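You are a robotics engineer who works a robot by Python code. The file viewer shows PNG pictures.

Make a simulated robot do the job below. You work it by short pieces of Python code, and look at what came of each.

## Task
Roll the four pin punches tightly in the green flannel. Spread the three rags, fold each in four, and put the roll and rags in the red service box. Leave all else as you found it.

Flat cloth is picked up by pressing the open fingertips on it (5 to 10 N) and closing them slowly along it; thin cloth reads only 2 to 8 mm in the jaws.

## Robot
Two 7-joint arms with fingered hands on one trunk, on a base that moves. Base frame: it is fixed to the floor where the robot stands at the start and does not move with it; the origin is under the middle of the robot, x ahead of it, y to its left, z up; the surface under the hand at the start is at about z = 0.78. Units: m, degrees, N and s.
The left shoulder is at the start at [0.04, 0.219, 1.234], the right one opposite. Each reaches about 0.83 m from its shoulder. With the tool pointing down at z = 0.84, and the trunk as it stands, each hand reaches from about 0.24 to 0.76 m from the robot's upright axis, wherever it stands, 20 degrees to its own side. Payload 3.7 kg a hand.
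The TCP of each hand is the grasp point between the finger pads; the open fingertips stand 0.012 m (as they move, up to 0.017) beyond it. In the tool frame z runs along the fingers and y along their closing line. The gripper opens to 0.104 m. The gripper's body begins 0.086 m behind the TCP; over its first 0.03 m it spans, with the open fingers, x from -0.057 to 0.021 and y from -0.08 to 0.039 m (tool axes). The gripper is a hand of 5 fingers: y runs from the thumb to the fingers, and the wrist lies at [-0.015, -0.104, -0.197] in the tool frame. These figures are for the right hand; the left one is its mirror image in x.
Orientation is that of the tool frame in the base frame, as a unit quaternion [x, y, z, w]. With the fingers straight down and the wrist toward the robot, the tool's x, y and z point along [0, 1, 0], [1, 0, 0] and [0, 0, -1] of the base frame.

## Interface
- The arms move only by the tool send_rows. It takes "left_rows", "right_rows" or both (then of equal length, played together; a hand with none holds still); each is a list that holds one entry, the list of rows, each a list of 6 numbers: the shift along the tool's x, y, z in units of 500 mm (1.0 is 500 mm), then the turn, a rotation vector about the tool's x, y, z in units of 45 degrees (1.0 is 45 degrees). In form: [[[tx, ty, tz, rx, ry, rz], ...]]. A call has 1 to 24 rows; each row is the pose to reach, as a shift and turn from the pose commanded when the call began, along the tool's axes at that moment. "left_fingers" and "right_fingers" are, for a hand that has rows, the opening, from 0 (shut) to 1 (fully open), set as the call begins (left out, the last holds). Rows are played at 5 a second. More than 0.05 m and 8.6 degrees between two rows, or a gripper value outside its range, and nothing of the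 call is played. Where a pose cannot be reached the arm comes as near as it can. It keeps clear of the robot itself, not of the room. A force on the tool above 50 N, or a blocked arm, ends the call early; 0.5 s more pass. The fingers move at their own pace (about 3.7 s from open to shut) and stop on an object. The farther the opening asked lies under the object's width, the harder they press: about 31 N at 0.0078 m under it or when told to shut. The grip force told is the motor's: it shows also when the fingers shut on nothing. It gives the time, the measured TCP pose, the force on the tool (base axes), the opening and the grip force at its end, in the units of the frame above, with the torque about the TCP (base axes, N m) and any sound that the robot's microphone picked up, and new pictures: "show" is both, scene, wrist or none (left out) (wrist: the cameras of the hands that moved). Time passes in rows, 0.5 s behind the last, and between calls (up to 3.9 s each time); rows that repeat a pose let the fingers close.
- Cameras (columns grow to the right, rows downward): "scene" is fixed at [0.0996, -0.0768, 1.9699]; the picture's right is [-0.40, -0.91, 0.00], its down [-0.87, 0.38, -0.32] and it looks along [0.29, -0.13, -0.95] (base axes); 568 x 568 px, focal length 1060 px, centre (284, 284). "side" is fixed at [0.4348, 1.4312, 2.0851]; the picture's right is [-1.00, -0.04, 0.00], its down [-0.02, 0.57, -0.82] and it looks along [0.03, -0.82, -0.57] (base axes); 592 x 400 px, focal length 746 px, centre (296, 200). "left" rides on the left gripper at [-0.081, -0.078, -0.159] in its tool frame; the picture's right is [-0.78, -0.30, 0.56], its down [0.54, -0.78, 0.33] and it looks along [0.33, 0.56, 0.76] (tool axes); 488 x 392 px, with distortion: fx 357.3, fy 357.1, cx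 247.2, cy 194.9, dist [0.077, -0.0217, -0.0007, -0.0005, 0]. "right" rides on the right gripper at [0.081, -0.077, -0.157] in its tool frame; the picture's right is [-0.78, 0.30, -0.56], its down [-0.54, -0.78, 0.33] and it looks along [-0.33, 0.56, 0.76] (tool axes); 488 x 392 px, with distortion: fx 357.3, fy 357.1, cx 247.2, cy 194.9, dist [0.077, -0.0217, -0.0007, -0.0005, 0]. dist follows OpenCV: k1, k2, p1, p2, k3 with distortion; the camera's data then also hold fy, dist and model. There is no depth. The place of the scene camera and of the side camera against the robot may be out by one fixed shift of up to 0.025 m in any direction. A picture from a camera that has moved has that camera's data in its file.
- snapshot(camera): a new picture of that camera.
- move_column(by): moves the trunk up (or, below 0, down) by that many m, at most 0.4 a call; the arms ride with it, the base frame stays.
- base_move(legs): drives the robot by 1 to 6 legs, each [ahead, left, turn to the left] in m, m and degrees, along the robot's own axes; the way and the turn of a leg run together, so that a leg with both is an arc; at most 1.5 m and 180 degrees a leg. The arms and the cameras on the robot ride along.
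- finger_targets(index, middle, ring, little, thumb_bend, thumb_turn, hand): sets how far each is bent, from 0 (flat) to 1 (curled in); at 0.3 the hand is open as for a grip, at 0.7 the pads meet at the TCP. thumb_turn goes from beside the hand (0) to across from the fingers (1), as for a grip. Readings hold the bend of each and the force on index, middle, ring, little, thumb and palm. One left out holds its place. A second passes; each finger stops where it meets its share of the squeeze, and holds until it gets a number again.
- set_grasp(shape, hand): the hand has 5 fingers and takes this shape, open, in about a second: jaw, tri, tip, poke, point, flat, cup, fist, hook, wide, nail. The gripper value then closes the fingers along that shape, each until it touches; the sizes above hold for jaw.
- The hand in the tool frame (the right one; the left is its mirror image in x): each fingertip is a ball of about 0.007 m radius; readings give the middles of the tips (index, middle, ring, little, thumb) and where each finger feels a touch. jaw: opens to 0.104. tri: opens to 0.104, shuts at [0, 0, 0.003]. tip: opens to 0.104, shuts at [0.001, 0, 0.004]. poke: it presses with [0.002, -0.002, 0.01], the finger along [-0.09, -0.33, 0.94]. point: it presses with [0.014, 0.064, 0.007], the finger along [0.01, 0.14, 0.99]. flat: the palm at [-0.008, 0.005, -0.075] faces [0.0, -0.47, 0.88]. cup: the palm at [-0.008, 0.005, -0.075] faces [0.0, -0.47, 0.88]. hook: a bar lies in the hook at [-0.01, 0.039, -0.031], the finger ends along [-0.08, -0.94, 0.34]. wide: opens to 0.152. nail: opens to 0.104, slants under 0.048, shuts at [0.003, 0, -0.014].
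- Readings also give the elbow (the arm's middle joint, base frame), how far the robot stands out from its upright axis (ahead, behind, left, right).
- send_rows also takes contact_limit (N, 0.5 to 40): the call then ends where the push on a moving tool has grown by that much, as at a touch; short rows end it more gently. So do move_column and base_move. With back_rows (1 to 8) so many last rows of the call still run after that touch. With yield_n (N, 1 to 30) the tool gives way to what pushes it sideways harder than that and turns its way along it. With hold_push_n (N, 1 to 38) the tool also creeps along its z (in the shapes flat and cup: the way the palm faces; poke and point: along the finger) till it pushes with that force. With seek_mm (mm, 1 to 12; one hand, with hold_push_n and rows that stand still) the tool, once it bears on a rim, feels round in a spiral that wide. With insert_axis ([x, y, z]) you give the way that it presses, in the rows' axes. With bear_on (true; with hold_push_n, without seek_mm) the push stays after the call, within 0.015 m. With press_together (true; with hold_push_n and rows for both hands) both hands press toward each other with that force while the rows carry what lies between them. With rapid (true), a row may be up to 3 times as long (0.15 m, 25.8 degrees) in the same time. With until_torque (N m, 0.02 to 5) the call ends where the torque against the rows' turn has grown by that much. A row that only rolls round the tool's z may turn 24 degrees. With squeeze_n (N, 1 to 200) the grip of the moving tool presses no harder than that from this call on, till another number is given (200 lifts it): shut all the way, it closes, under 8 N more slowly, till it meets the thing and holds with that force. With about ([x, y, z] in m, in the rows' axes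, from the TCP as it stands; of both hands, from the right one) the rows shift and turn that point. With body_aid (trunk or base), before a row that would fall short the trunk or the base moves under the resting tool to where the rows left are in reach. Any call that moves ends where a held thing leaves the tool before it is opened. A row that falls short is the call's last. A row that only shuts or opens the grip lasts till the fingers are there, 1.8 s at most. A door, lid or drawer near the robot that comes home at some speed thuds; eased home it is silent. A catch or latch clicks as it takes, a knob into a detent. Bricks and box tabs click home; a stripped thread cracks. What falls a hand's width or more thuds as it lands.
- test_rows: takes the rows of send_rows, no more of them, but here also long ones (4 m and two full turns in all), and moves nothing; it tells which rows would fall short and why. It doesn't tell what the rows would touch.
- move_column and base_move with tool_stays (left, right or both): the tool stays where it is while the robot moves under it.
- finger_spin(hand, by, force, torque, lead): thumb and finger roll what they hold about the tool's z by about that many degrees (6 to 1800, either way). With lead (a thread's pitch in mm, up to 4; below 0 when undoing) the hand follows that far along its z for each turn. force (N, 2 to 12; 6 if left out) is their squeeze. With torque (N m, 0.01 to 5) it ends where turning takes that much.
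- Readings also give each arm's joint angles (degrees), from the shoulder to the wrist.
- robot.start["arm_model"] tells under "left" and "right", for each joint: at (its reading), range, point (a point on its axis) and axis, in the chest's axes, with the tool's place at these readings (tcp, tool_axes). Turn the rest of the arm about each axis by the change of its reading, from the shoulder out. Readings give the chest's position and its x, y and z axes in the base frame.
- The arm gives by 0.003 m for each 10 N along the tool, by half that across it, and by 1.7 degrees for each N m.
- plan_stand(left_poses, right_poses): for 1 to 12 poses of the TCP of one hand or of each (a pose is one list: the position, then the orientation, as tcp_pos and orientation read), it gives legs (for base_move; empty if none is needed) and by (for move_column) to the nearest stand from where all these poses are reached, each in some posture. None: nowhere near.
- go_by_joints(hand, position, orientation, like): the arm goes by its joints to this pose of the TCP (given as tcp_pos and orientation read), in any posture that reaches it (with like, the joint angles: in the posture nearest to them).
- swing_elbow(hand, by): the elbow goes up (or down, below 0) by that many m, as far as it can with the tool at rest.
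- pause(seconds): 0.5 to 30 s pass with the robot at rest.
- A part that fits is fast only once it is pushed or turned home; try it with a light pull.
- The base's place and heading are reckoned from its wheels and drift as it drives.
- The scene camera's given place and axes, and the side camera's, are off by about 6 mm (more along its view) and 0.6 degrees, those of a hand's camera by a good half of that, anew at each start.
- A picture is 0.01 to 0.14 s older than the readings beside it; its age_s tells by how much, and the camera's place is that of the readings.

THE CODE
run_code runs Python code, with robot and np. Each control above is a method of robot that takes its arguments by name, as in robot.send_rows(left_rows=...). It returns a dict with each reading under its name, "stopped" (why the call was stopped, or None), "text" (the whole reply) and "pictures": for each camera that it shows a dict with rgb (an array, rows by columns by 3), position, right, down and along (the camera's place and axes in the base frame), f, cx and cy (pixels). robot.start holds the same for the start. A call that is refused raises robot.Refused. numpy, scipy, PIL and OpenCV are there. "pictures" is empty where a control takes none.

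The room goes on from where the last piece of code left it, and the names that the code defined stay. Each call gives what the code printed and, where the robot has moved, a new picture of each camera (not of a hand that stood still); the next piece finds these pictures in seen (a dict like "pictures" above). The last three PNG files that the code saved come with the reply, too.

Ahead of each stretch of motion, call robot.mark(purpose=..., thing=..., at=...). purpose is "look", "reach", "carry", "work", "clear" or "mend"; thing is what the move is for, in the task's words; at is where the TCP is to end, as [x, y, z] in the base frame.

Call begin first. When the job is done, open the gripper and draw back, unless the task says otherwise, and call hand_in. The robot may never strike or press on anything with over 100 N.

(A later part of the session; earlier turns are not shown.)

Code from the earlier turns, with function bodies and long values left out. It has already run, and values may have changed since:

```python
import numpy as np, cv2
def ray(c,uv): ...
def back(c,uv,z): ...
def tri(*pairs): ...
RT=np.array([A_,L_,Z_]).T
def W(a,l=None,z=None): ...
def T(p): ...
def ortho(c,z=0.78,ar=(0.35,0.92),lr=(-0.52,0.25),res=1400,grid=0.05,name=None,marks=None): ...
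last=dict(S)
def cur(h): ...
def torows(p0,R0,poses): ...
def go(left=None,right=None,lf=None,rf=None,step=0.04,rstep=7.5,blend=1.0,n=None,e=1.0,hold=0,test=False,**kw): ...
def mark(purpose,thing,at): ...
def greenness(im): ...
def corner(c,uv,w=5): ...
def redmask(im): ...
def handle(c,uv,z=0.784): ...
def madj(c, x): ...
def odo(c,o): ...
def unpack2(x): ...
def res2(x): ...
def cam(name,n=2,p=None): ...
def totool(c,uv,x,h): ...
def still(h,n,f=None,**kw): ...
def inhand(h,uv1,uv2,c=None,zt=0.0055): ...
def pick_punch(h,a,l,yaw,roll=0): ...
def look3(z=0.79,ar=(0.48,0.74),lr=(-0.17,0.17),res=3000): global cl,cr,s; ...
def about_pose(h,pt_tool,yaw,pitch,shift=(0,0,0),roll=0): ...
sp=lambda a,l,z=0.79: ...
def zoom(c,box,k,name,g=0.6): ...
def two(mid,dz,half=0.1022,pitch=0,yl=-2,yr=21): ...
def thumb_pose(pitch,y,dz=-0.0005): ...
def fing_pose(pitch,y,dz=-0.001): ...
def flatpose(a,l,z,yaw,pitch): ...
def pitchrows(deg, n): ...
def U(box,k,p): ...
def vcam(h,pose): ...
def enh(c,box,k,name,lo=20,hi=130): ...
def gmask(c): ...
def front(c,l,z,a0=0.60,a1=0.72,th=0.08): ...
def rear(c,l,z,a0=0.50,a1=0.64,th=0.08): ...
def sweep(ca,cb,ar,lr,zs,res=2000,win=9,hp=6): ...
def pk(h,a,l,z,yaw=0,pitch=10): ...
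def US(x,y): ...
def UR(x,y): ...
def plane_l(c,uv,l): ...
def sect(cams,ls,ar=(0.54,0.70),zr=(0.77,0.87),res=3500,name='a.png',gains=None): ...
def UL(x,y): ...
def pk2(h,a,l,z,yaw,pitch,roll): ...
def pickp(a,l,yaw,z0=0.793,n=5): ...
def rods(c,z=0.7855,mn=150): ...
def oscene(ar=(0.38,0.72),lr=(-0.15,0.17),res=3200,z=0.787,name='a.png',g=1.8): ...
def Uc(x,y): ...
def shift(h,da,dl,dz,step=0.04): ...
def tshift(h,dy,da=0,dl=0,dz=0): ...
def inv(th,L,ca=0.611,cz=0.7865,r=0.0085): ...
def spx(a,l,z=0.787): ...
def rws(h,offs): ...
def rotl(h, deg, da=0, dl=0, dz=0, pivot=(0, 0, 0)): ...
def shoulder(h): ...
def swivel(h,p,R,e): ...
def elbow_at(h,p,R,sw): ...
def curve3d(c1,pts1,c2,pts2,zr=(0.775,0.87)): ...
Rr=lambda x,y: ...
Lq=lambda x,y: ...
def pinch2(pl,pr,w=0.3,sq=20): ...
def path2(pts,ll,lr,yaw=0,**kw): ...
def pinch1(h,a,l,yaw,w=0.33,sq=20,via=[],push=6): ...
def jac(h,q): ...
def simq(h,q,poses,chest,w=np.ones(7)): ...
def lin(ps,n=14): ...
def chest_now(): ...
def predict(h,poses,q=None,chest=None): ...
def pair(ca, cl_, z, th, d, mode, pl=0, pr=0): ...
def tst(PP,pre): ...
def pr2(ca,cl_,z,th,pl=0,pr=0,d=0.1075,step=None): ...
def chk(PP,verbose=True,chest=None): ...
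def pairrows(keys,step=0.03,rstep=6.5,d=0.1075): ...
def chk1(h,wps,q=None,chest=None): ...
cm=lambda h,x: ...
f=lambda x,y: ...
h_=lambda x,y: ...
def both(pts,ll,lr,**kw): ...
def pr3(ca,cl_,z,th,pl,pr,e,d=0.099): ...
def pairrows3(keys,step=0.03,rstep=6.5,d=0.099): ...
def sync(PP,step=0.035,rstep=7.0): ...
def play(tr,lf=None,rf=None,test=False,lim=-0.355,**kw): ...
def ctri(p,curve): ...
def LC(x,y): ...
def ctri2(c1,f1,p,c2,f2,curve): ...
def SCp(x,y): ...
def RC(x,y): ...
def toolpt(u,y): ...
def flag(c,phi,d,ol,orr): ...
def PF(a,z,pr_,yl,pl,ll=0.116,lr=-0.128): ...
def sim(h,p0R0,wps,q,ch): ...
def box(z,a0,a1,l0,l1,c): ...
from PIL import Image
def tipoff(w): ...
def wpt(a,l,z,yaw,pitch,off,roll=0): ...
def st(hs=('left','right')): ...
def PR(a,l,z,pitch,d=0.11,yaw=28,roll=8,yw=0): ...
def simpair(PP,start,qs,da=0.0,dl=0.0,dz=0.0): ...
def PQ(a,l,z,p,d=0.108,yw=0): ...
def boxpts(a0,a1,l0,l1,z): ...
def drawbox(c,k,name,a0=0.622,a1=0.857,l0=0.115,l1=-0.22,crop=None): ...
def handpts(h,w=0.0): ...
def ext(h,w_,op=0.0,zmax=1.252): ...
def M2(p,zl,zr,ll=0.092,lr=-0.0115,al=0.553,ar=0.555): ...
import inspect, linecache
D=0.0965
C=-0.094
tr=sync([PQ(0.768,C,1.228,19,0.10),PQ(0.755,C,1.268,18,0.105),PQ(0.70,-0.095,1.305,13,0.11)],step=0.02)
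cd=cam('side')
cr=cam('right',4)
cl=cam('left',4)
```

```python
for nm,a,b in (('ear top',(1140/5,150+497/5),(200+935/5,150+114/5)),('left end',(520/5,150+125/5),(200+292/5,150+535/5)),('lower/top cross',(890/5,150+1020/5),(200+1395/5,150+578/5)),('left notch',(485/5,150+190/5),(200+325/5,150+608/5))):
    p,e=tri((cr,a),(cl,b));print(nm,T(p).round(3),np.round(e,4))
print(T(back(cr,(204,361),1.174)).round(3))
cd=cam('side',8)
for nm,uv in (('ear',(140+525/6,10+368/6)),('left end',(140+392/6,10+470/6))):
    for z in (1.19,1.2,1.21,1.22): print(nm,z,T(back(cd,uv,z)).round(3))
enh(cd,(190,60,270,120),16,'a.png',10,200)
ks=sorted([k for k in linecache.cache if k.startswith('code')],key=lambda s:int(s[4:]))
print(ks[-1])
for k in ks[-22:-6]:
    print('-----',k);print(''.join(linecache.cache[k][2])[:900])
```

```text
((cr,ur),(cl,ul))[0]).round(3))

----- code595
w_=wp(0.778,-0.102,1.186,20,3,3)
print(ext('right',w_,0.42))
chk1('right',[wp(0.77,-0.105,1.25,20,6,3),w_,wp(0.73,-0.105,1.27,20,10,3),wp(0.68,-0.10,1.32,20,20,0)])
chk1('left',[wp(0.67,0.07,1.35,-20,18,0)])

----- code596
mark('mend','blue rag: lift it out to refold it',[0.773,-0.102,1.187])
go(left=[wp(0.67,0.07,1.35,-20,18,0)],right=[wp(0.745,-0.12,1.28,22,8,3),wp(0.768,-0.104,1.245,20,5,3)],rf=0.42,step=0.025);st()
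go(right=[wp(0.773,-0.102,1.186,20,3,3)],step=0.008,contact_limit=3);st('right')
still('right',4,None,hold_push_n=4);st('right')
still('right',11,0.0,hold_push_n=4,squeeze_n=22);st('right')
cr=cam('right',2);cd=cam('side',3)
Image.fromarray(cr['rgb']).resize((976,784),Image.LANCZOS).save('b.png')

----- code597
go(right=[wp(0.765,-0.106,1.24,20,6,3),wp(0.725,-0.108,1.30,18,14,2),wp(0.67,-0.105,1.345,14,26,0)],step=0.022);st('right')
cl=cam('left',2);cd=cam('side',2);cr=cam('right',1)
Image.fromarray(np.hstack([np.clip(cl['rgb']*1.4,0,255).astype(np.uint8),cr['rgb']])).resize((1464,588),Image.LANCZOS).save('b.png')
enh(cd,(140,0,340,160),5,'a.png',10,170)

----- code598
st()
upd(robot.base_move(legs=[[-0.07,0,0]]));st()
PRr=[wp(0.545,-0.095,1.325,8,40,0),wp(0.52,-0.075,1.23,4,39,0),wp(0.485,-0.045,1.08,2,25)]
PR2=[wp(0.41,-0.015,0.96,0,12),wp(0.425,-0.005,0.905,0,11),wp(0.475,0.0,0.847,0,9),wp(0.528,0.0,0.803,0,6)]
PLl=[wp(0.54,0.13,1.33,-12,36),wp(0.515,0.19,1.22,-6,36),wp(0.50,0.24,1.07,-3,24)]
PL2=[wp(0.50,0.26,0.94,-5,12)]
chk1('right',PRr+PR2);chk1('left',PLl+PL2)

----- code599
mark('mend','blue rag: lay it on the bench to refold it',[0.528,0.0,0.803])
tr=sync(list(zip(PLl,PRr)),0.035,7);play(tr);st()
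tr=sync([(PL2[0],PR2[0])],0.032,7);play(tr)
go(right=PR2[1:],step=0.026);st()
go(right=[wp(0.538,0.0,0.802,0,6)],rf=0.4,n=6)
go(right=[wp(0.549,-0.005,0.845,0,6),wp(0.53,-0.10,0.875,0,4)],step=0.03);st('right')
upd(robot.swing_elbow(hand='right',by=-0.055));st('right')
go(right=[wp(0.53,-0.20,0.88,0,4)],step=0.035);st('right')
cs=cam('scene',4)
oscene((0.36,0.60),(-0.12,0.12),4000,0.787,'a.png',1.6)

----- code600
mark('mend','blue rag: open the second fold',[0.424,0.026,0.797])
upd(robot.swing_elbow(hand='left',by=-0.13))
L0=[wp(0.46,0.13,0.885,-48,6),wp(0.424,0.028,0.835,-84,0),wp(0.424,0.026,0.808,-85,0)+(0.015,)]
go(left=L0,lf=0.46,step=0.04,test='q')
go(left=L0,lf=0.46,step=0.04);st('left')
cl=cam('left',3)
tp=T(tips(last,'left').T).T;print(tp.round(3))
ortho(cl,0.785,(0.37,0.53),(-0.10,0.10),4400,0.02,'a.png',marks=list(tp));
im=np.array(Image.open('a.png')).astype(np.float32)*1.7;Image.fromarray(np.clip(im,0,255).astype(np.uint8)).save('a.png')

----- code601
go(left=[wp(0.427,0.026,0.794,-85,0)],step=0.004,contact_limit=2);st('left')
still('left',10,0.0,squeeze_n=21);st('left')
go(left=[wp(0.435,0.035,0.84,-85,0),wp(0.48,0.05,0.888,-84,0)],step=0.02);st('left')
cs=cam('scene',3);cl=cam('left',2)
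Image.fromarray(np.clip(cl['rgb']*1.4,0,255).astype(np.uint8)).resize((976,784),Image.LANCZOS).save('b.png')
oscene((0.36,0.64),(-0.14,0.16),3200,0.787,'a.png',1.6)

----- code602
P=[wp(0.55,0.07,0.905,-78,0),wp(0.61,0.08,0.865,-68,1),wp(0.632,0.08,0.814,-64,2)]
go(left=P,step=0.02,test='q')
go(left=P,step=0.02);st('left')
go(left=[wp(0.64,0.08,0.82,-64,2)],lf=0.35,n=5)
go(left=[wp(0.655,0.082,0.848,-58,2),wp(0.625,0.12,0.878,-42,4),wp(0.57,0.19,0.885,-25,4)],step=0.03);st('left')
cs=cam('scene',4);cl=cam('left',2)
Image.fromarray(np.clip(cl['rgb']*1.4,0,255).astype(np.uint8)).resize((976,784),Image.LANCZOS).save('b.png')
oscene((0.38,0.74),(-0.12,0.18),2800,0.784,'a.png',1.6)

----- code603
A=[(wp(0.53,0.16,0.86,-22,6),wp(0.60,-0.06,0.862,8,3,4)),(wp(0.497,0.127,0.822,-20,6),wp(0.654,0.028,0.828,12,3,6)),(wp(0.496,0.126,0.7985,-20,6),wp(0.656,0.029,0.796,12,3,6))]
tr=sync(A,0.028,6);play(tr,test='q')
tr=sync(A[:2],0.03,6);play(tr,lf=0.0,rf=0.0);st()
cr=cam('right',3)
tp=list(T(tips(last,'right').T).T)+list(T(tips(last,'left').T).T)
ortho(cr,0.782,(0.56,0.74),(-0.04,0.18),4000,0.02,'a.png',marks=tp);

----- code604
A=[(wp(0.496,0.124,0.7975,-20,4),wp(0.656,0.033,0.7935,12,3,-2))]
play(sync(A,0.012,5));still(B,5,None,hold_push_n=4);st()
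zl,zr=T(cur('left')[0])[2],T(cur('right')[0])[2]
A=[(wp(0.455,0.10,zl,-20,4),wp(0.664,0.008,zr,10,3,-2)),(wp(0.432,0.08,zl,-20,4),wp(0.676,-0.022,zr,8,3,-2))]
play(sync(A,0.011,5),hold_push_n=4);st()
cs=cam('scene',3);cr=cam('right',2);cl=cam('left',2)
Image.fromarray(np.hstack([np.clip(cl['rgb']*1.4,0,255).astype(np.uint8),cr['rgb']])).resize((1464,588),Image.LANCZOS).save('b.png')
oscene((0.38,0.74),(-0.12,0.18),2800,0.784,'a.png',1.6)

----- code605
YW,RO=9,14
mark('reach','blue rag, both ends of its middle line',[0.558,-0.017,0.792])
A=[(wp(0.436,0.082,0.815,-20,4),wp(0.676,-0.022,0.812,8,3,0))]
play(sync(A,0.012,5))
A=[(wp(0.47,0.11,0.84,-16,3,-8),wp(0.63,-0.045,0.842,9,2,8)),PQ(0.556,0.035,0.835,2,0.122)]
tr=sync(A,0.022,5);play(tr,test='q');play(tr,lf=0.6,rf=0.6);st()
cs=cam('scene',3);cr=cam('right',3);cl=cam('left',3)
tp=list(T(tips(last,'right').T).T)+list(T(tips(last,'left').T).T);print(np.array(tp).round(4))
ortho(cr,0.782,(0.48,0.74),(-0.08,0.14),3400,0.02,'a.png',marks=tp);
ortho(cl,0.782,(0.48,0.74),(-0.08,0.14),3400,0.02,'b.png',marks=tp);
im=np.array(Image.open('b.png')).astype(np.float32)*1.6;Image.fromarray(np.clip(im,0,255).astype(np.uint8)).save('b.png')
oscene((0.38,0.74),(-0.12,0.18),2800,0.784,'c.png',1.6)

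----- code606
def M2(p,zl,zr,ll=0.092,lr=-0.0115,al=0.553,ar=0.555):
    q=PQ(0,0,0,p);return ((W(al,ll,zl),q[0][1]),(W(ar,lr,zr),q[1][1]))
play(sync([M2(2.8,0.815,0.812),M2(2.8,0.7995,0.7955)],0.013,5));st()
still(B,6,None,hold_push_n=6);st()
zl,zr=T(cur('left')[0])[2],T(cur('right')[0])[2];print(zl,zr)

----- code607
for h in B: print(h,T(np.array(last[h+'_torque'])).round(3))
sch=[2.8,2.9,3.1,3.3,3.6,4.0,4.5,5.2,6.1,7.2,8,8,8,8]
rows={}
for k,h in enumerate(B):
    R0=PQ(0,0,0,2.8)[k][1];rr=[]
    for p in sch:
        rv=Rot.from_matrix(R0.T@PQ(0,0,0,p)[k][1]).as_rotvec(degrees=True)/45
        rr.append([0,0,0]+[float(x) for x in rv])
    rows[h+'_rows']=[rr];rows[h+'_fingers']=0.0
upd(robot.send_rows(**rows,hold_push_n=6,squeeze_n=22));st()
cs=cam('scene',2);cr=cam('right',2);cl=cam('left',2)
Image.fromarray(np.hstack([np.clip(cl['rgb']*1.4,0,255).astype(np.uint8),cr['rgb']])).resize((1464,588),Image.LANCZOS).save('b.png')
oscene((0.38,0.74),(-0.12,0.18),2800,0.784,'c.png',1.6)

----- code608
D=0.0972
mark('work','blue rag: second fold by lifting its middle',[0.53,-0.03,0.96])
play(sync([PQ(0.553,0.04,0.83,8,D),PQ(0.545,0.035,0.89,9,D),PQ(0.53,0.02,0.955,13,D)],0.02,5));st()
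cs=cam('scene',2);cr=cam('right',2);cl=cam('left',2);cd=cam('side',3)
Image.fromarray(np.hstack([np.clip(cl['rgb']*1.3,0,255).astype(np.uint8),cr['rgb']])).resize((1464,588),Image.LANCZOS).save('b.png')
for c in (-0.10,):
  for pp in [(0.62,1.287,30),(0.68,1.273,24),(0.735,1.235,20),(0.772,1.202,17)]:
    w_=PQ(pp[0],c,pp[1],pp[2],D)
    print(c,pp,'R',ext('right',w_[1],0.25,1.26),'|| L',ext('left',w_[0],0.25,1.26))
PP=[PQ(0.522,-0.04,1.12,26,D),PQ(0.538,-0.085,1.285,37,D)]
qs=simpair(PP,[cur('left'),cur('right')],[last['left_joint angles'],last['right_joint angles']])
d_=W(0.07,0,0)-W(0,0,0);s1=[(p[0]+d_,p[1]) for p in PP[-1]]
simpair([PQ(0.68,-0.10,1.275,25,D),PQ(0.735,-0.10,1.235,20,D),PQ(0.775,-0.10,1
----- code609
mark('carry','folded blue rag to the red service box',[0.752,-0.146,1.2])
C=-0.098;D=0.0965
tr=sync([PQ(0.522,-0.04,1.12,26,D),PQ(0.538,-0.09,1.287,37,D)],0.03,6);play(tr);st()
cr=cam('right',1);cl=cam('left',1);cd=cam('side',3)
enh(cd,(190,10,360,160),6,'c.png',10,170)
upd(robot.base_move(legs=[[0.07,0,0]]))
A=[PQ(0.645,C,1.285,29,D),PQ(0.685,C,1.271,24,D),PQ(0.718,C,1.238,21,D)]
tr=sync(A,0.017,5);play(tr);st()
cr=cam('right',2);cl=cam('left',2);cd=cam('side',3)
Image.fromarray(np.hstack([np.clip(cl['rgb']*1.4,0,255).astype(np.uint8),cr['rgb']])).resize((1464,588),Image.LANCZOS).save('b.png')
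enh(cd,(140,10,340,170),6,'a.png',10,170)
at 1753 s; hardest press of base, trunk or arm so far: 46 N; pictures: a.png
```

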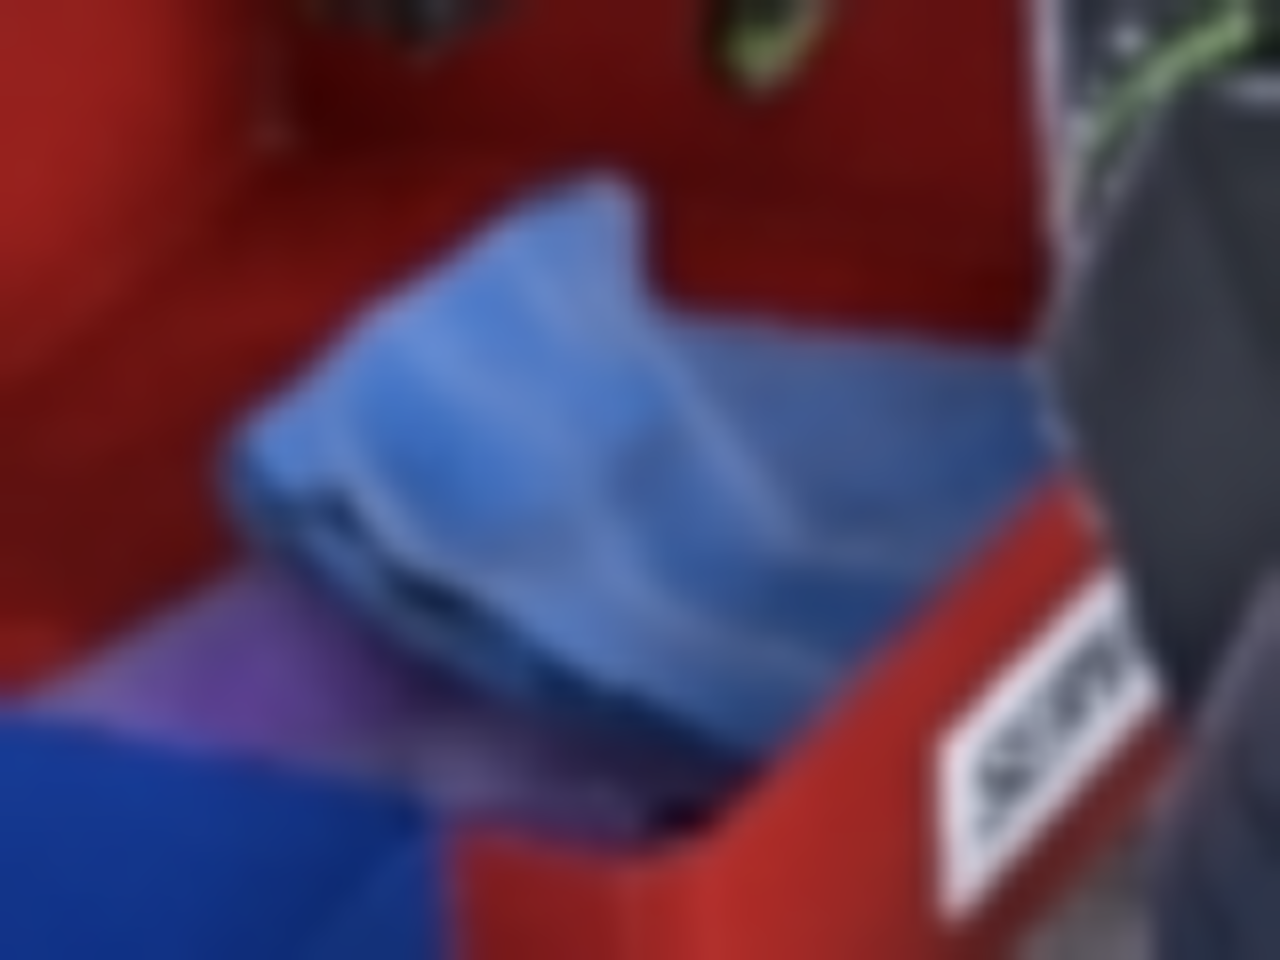

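```python
for nm,a,b in (('ear top',(1140/5,150+497/5),(200+935/5,150+114/5)),('left end',(520/5,150+125/5),(200+292/5,150+535/5)),('lower/top cross',(890/5,150+1020/5),(200+1395/5,150+578/5)),('left notch',(485/5,150+190/5),(200+325/5,150+608/5))):
    p,e=tri((cr,a),(cl,b));print(nm,T(p).round(3),np.round(e,4))
print(T(back(cr,(204,361),1.174)).round(3))
p,e=tri((cr,(1140/5,150+497/5)),(cl,(200+935/5,150+114/5)),(cd,(190+605/16,60+180/16)));print('ear3',T(p).round(3),np.round(e,4))
p,e=tri((cr,(520/5,150+125/5)),(cl,(200+292/5,150+535/5)),(cd,(190+245/16,60+440/16)));print('left3',T(p).round(3),np.round(e,4))
# profile of the left edge, plane l=-0.02
def backl(c,uv,l):
    o,d=ray(c,uv);o=T(o);d=T(o*0+d) if False else (RT.T@d);return o+d*(l-o[1])/d[1]
for uv in ((245,440),(340,490),(440,575),(600,685),(760,755),(235,520),(380,640),(520,720),(600,750)):
    print(uv,backl(cd,(190+uv[0]/16,60+uv[1]/16),-0.02).round(3))
# front edge of the top layer
for z in (1.175,1.185,1.195): print(z,T(back(cr,(0,322),z)).round(3),T(back(cr,(118,391),z)).round(3),T(back(cl,(411,391),z)).round(3),T(back(cl,(487,343),z)).round(3))
```

```text
ear top [ 0.759 -0.154  1.231] [0.0006 0.0006]
left end [ 0.774 -0.033  1.211] [0.0015 0.0015]
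lower/top cross [ 0.687 -0.162  1.186] [0.0006 0.0006]
left notch [ 0.778 -0.028  1.184] [0.0009 0.0009]
[ 0.698 -0.185  1.174]
ear3 [ 0.771 -0.159  1.21 ] [0.0036 0.0043 0.0063]
left3 [ 0.77  -0.035  1.215] [0.001  0.0022 0.0012]
(245, 440) [ 0.761 -0.02   1.223]
(340, 490) [ 0.744 -0.02   1.217]
(440, 575) [ 0.727 -0.02   1.205]
(600, 685) [ 0.7   -0.02   1.192]
(760, 755) [ 0.672 -0.02   1.185]
(235, 520) [ 0.764 -0.02   1.208]
(380, 640) [ 0.739 -0.02   1.192]
(520, 720) [ 0.714 -0.02   1.182]
(600, 750) [ 0.7  -0.02  1.18]
1.175 [ 0.653 -0.05   1.175] [ 0.652 -0.139  1.175] [ 0.648 -0.076  1.175] [ 0.65  -0.132  1.175]
1.185 [ 0.65  -0.052  1.185] [ 0.649 -0.138  1.185] [ 0.646 -0.076  1.185] [ 0.647 -0.13   1.185]
1.195 [ 0.648 -0.055  1.195] [ 0.647 -0.138  1.195] [ 0.644 -0.075  1.195] [ 0.645 -0.127  1.195]
at 1753 s; hardest press of base, trunk or arm so far: 46 N; pictures: none, as the robot has not moved
```

```python
def PB(al,zl,ar,zr,p,ll=-0.040,lr=-0.137):
    q=PQ(0,0,0,p);return ((W(al,ll,zl),q[0][1]),(W(ar,lr,zr),q[1][1]))
for pp in (PB(0.745,1.222,0.733,1.228,12),PB(0.79,1.207,0.795,1.194,12)):
    print('R',ext('right',pp[1],0.0,1.25),'|| L',ext('left',pp[0],0.0,1.25))
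    Pn=T((pp[1][0]+handpts('right',0.0)@pp[1][1].T).T).T
    for z0 in np.arange(Pn[:,2].min(),Pn[:,2].min()+0.05,0.008):
        m=(Pn[:,2]>=z0)&(Pn[:,2]<z0+0.008)
        if m.any(): print('   z %.3f a %.3f..%.3f l %.3f..%.3f'%(z0,Pn[m,0].min(),Pn[m,0].max(),Pn[m,1].min(),Pn[m,1].max()))
qs=simpair([PB(0.715,1.26,0.71,1.26,13),PB(0.745,1.222,0.733,1.228,13),PB(0.79,1.207,0.795,1.194,13)],[cur('left'),cur('right')],[last['left_joint angles'],last['right_joint angles']])
```

```text
R a 0.693..0.758 l -0.185..-0.119 zmin 1.215 | all amax 0.778 || L a 0.705..0.782 l -0.058..0.008 zmin 1.209 | all amax 0.790
   z 1.215 a 0.719..0.757 l -0.166..-0.137
   z 1.223 a 0.747..0.747 l -0.119..-0.119
   z 1.231 a 0.693..0.758 l -0.185..-0.158
   z 1.247 a 0.770..0.770 l -0.147..-0.147
   z 1.255 a 0.674..0.772 l -0.194..-0.172
   z 1.263 a 0.759..0.759 l -0.118..-0.118
R a 0.736..0.840 l -0.200..-0.118 zmin 1.181 | all amax 0.840 || L a 0.731..0.829 l -0.059..0.017 zmin 1.194 | all amax 0.835
   z 1.181 a 0.781..0.819 l -0.166..-0.137
   z 1.189 a 0.809..0.809 l -0.119..-0.119
   z 1.197 a 0.755..0.820 l -0.185..-0.158
   z 1.213 a 0.832..0.832 l -0.147..-0.147
   z 1.221 a 0.736..0.834 l -0.194..-0.172
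   z 1.229 a 0.821..0.821 l -0.118..-0.118
l [ 0.715 -0.04   1.26 ] [112.  -1. -88.  57.  76. -63.  57.] elb [0.42  0.271 1.347] minl 0.263 wr [0.582 0.038 1.422] mg 20 q2
l [ 0.745 -0.04   1.222] [108.  -3. -89.  51.  74. -59.  53.] elb [0.428 0.259 1.323] minl 0.259 wr [0.612 0.038 1.384] mg 19 q2
l [ 0.79  -0.04   1.207] [104. -13. -86.  26.  79. -54.  36.] elb [0.423 0.202 1.303] minl 0.202 wr [0.657 0.038 1.369] mg 9 q2
r [ 0.71  -0.137  1.26 ] [ 77.  25. -18.  82.  46. -98.  17.] elb [ 0.424 -0.271  1.178] minl -0.273 wr [ 0.577 -0.215  1.422] mg 13 q6
r [ 0.733 -0.137  1.228] [ 74.  24. -18.  79.  45. -93.  15.] elb [ 0.422 -0.268  1.162] minl -0.271 wr [ 0.6   -0.215  1.39 ] mg 16 q6
r [ 0.795 -0.137  1.194] [ 77.  20. -21.  61.  43. -81.   7.] elb [ 0.433 -0.245  1.174] minl -0.268 wr [ 0.662 -0.215  1.356] mg 22 q6
at 1753 s; hardest press of base, trunk or arm so far: 46 N; pictures: none, as the robot has not moved
```

```python
mark('work','blue rag: lay its standing fold flat',[0.79,-0.137,1.195])
tr=sync([PB(0.708,1.262,0.702,1.265,14),PB(0.733,1.226,0.722,1.232,14)],step=0.02)
play(tr,0.0,0.0)
tr=sync([PB(0.748,1.222,0.738,1.228,14),PB(0.762,1.217,0.757,1.220,14)],step=0.008)
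play(tr,contact_limit=6);st()
cr=cam('right');cl=cam('left');cd=cam('side',4)
Image.fromarray(np.hstack([np.clip(cl['rgb']*1.3,0,255).astype(np.uint8),cr['rgb']])).resize((1952,784),Image.BICUBIC).save('a.png')
enh(cd,(180,40,280,125),12,'b.png',10,200)
ortho(cr,1.18,(0.64,0.86),(-0.22,0.04),3400,0.02,'c.png');
```

```text
left tcp [ 0.7619 -0.0395  1.2168] ypr [ -9.   13.8 -11.7] F [-0.1  0.2  0.5] w 0.0 gf 21.8 ff [0.0, 0.0, 0.0, 0.0, 0.1, 0.0] elbow [0.428 0.252 1.317] q [106.8, -4.2, -88.6, 47.2, 73.4, -57.1, 51.3]
right tcp [ 0.7569 -0.1372  1.2207] ypr [ 9.2 14.  11.4] F [0.1 0.7 0.4] w 0.0 gf 2.5 ff [0.0, 0.0, 0.0, 0.0, 0.0, 0.1] elbow [ 0.424 -0.261  1.165] q [74.5, 23.1, -19.3, 74.4, 43.2, -88.7, 12.4]
   t 1757.2 stopped None
at 1757 s; hardest press of base, trunk or arm so far: 46 N; pictures: scene, right, left, side, a.png, b.png, c.png
```

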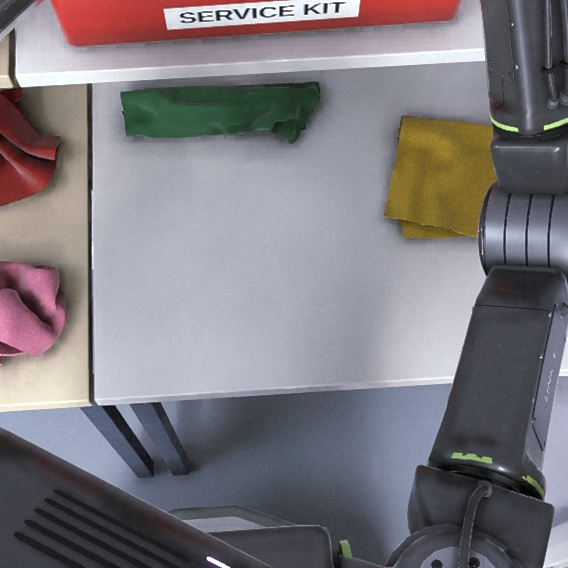

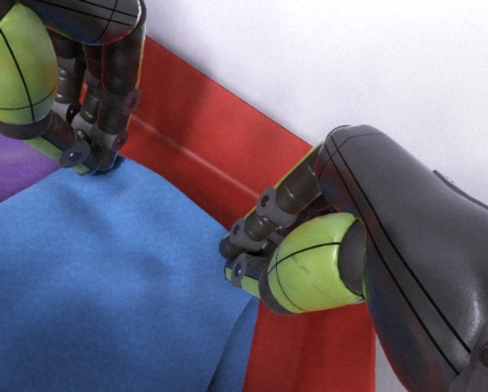

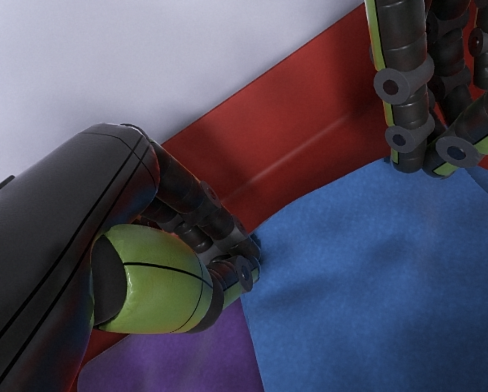

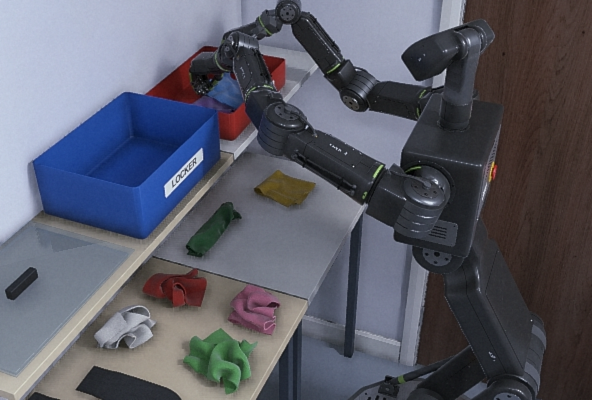

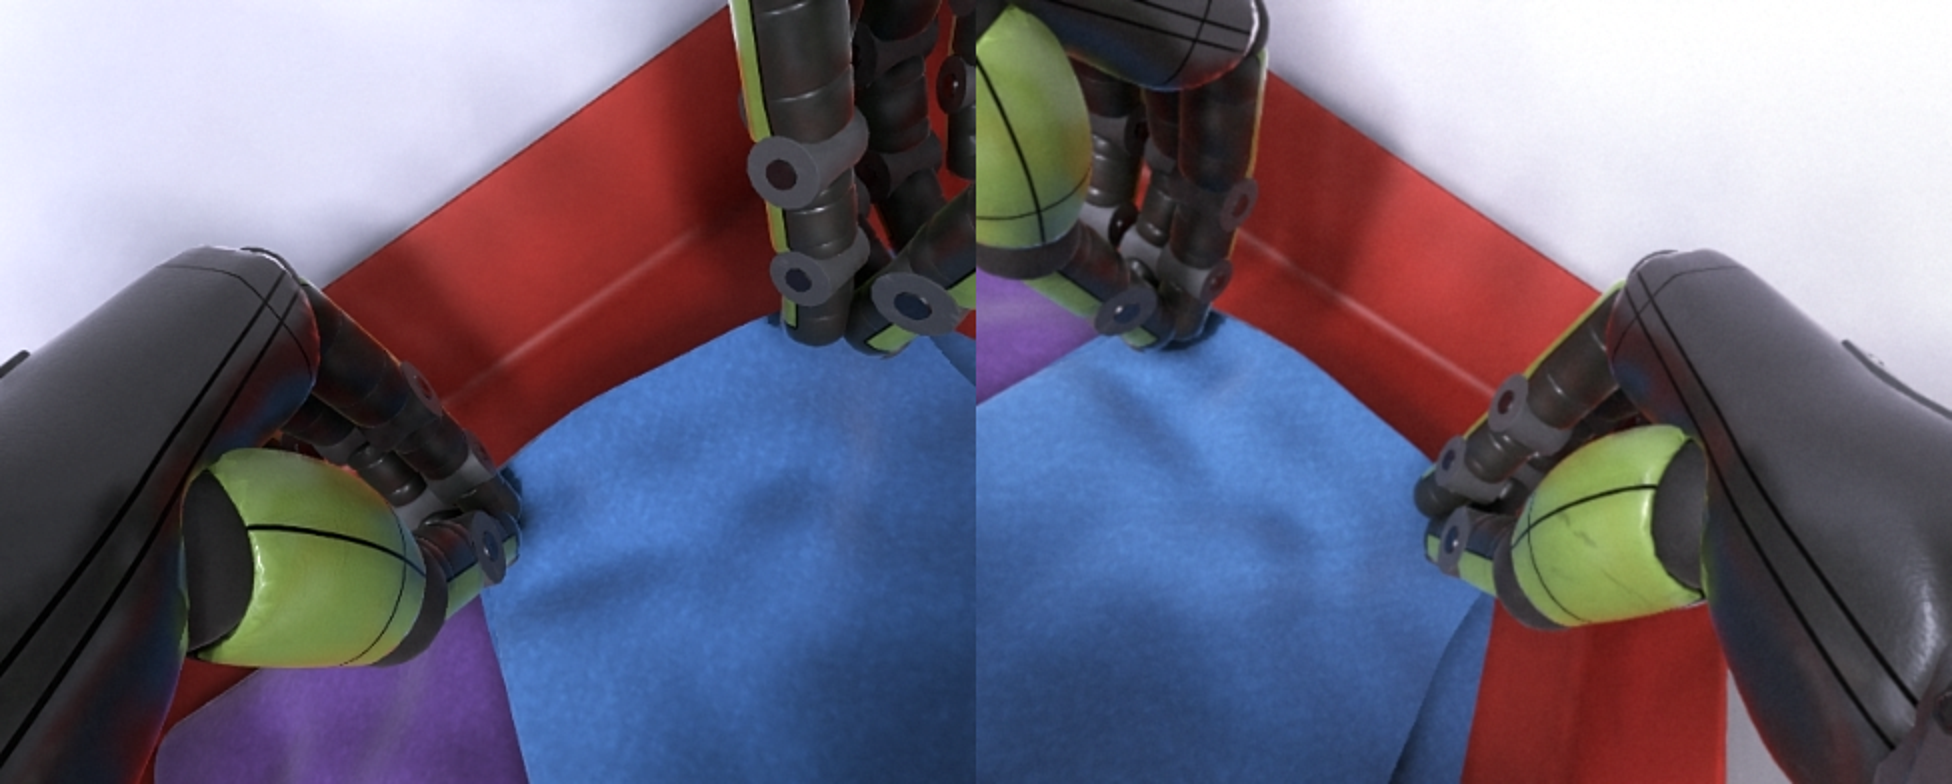

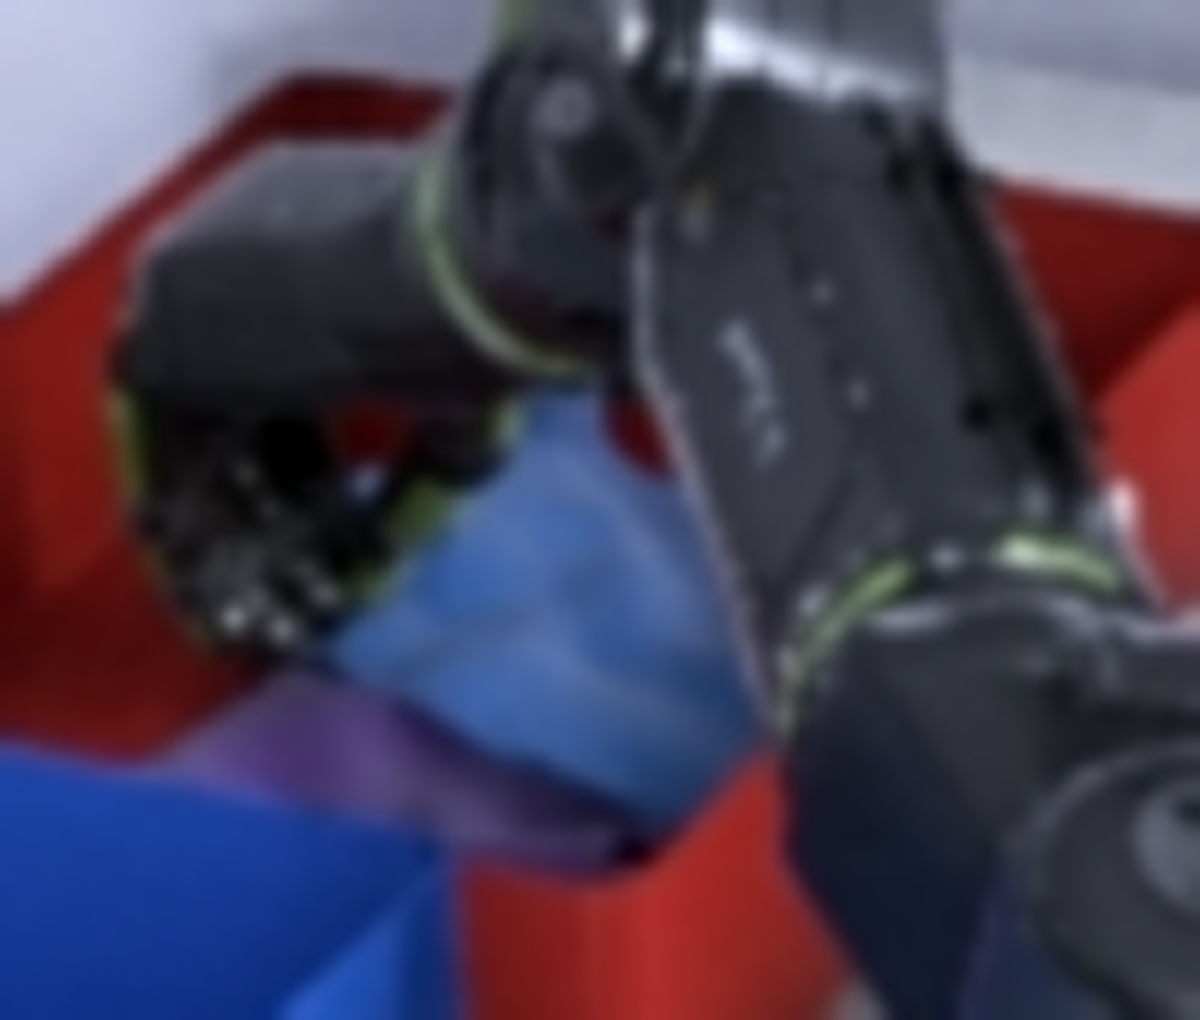

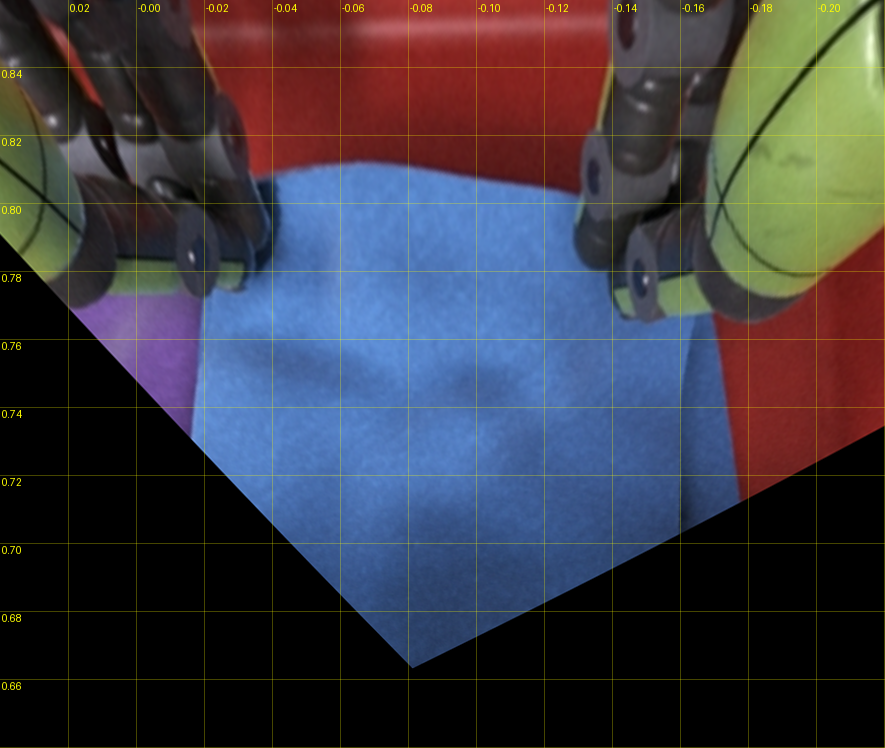

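```python
tr=sync([PB(0.773,1.211,0.775,1.209,14),PB(0.783,1.203,0.790,1.195,15)],step=0.008)
play(tr,contact_limit=4);st()
cr=cam('right');cl=cam('left');cd=cam('side',4)
Image.fromarray(np.hstack([np.clip(cl['rgb']*1.3,0,255).astype(np.uint8),cr['rgb']])).resize((1952,784),Image.BICUBIC).save('a.png')
enh(cd,(180,40,280,125),12,'b.png',10,200)
ortho(cr,1.18,(0.64,0.86),(-0.22,0.04),3400,0.02,'c.png');
```

```text
left tcp [ 0.7835 -0.0398  1.2035] ypr [ -9.6  14.6 -11.5] F [-0.2  0.   0.6] w 0.0 gf 22.1 ff [0.0, 0.0, 0.0, 0.1, 0.0, 0.0] elbow [0.428 0.234 1.304] q [104.4, -7.4, -87.8, 39.0, 73.7, -53.8, 45.5]
right tcp [ 0.7901 -0.1371  1.1949] ypr [ 9.2 14.7 11.9] F [0.1 0.6 0.8] w 0.0 gf 22.0 ff [0.0, 0.0, 0.0, 0.0, 0.1, 0.0] elbow [ 0.428 -0.251  1.163] q [74.3, 21.1, -19.8, 66.2, 42.3, -81.4, 8.3]
   t 1759.7 stopped None
at 1762 s; hardest press of base, trunk or arm so far: 46 N; pictures: scene, right, left, side, a.png, b.png, c.png
```

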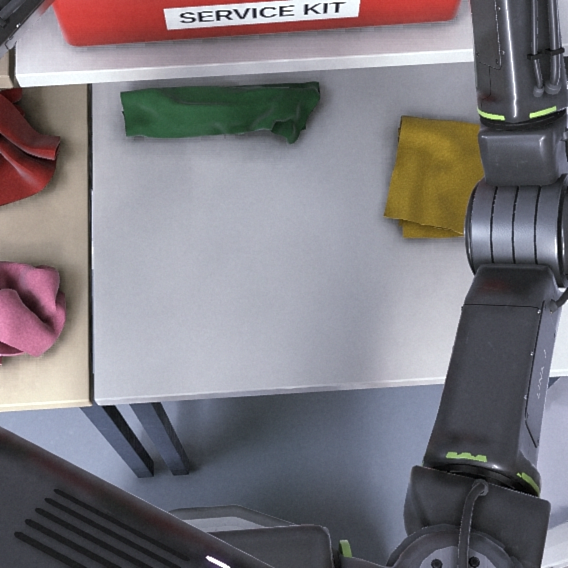

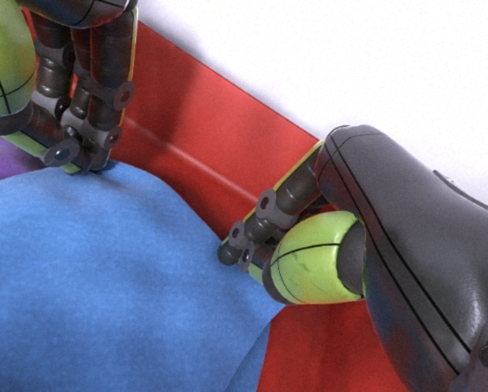

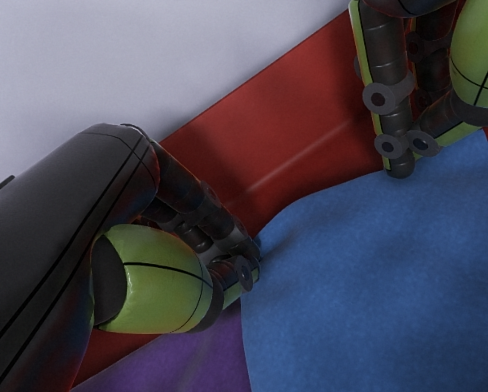

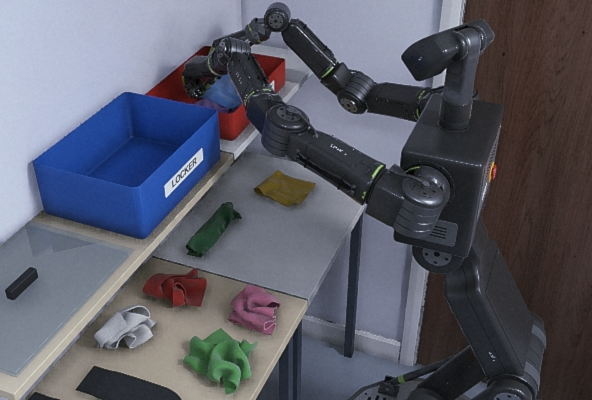

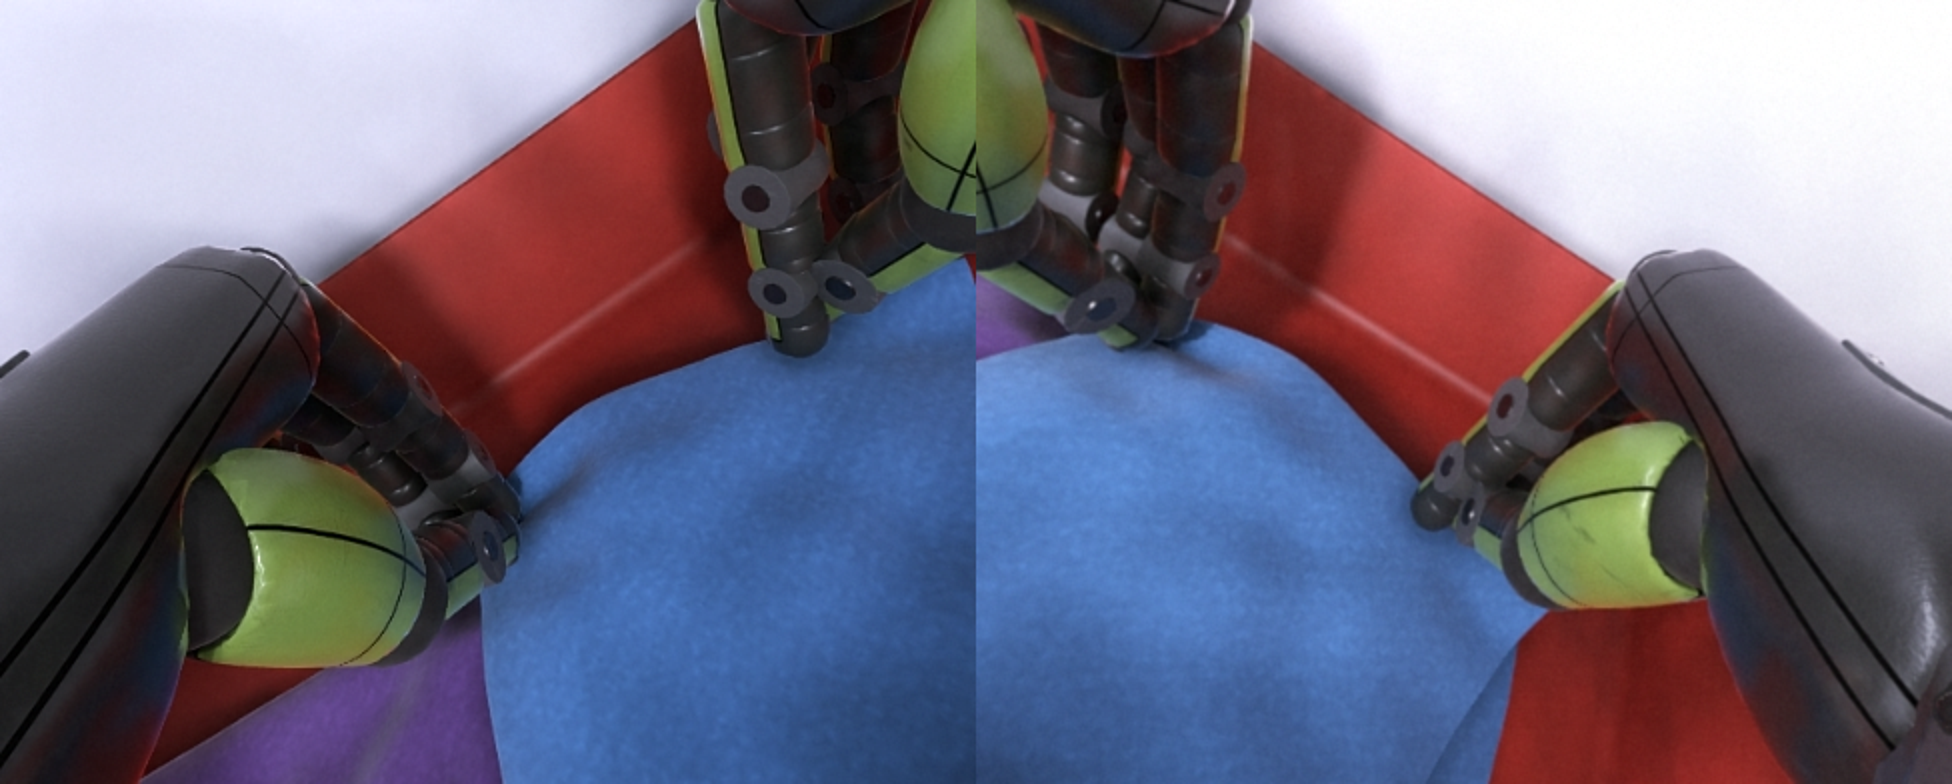

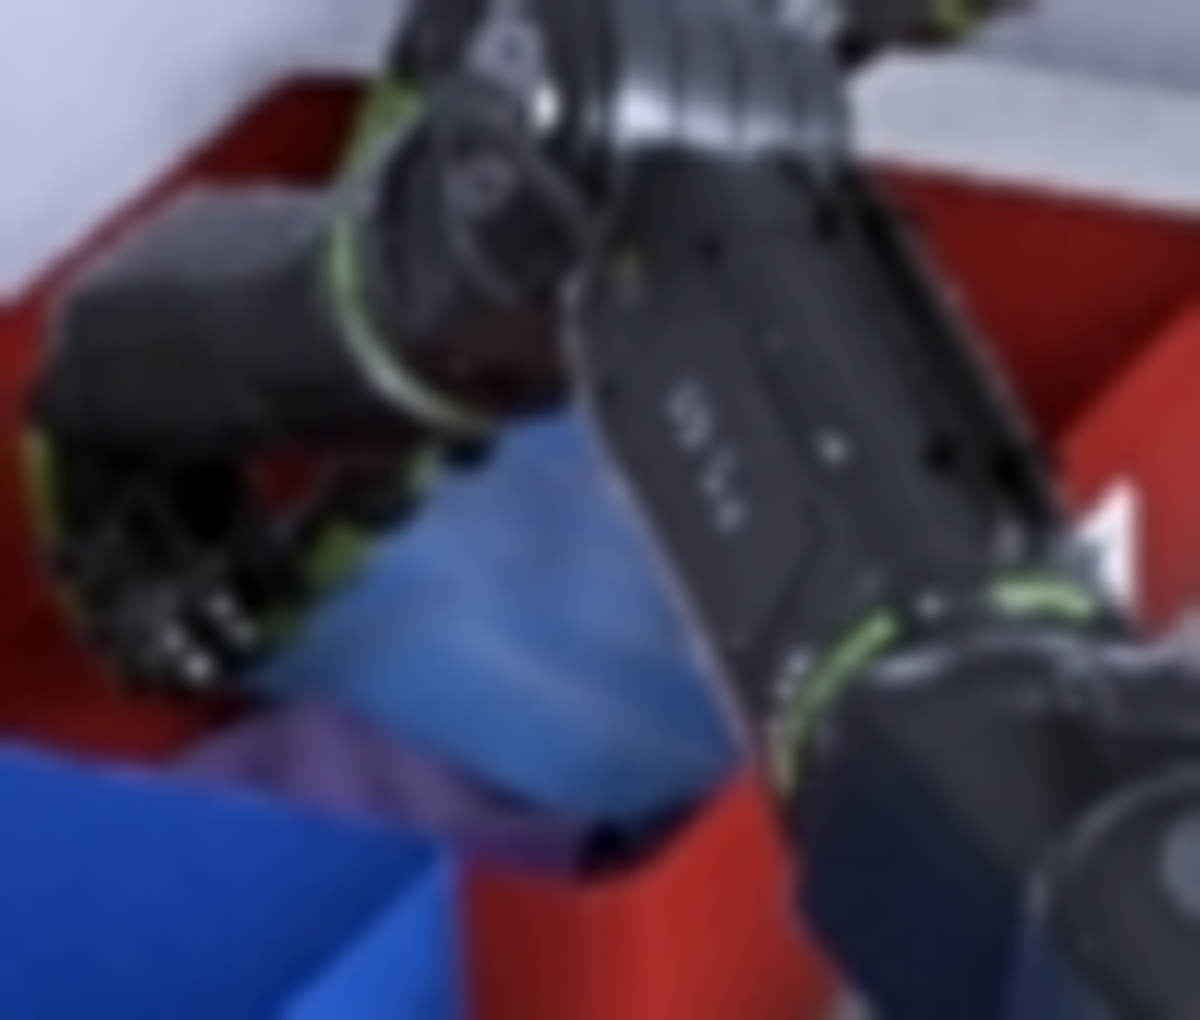

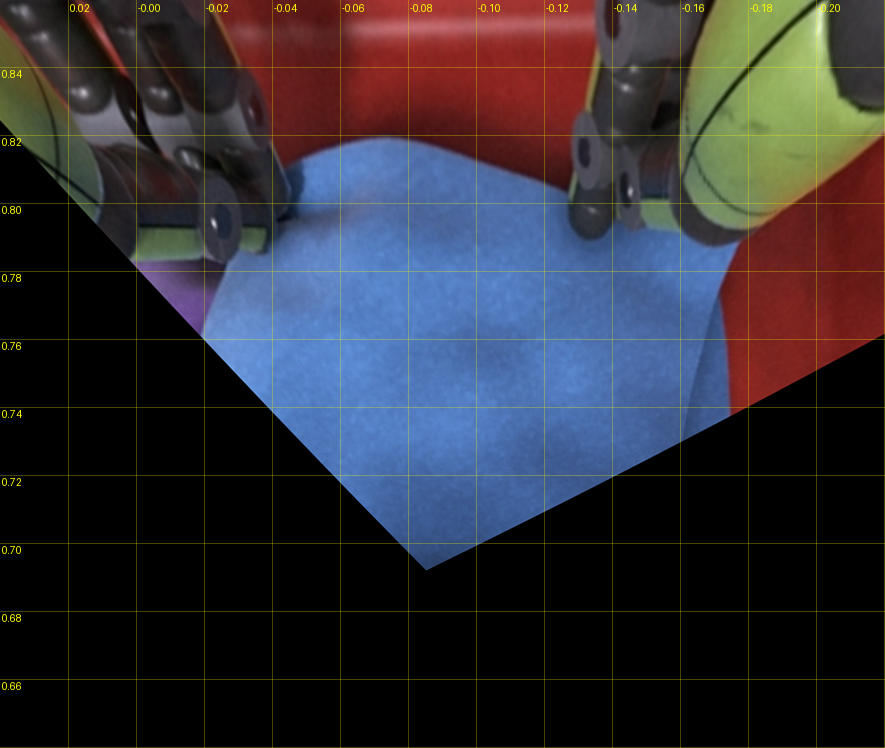

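```python
mark('clear','blue rag',[0.69,-0.145,1.31])
tr=sync([PB(0.787,1.225,0.794,1.22,16),PB(0.765,1.27,0.768,1.268,17),PQ(0.69,-0.09,1.312,13,0.11)],step=0.022)
play(tr,0.2,0.2);st()
cr=cam('right',3);cl=cam('left',3);cd=cam('side',4)
ortho(cr,1.18,(0.60,0.86),(-0.22,0.12),3000,0.02,'a.png')
ortho(cl,1.18,(0.60,0.86),(-0.22,0.12),3000,0.02,'b.png')
enh(cd,(180,40,280,125),12,'c.png',10,200)
```

```text
left tcp [ 0.6878 -0.0347  1.3141] ypr [ -9.   12.9 -12. ] F [0.  0.  0.4] w 0.0208 gf 0.1 ff [0.0, 0.0, 0.0, 0.0, 0.0, 0.1] elbow [0.406 0.279 1.375] q [117.5, 0.8, -83.5, 59.3, 77.8, -69.5, 56.8]
right tcp [ 0.6889 -0.1441  1.3122] ypr [ 9.4 13.1 12. ] F [0.1 0.5 0.6] w 0.0208 gf 0.1 ff [0.0, 0.0, 0.0, 0.0, 0.0, 0.0] elbow [ 0.427 -0.27   1.214] q [83.8, 24.6, -16.6, 80.8, 47.1, -104.4, 17.8]
   t 1765.3 stopped None
at 1765 s; hardest press of base, trunk or arm so far: 46 N; pictures: scene, right, left, side, a.png, b.png, c.png
```

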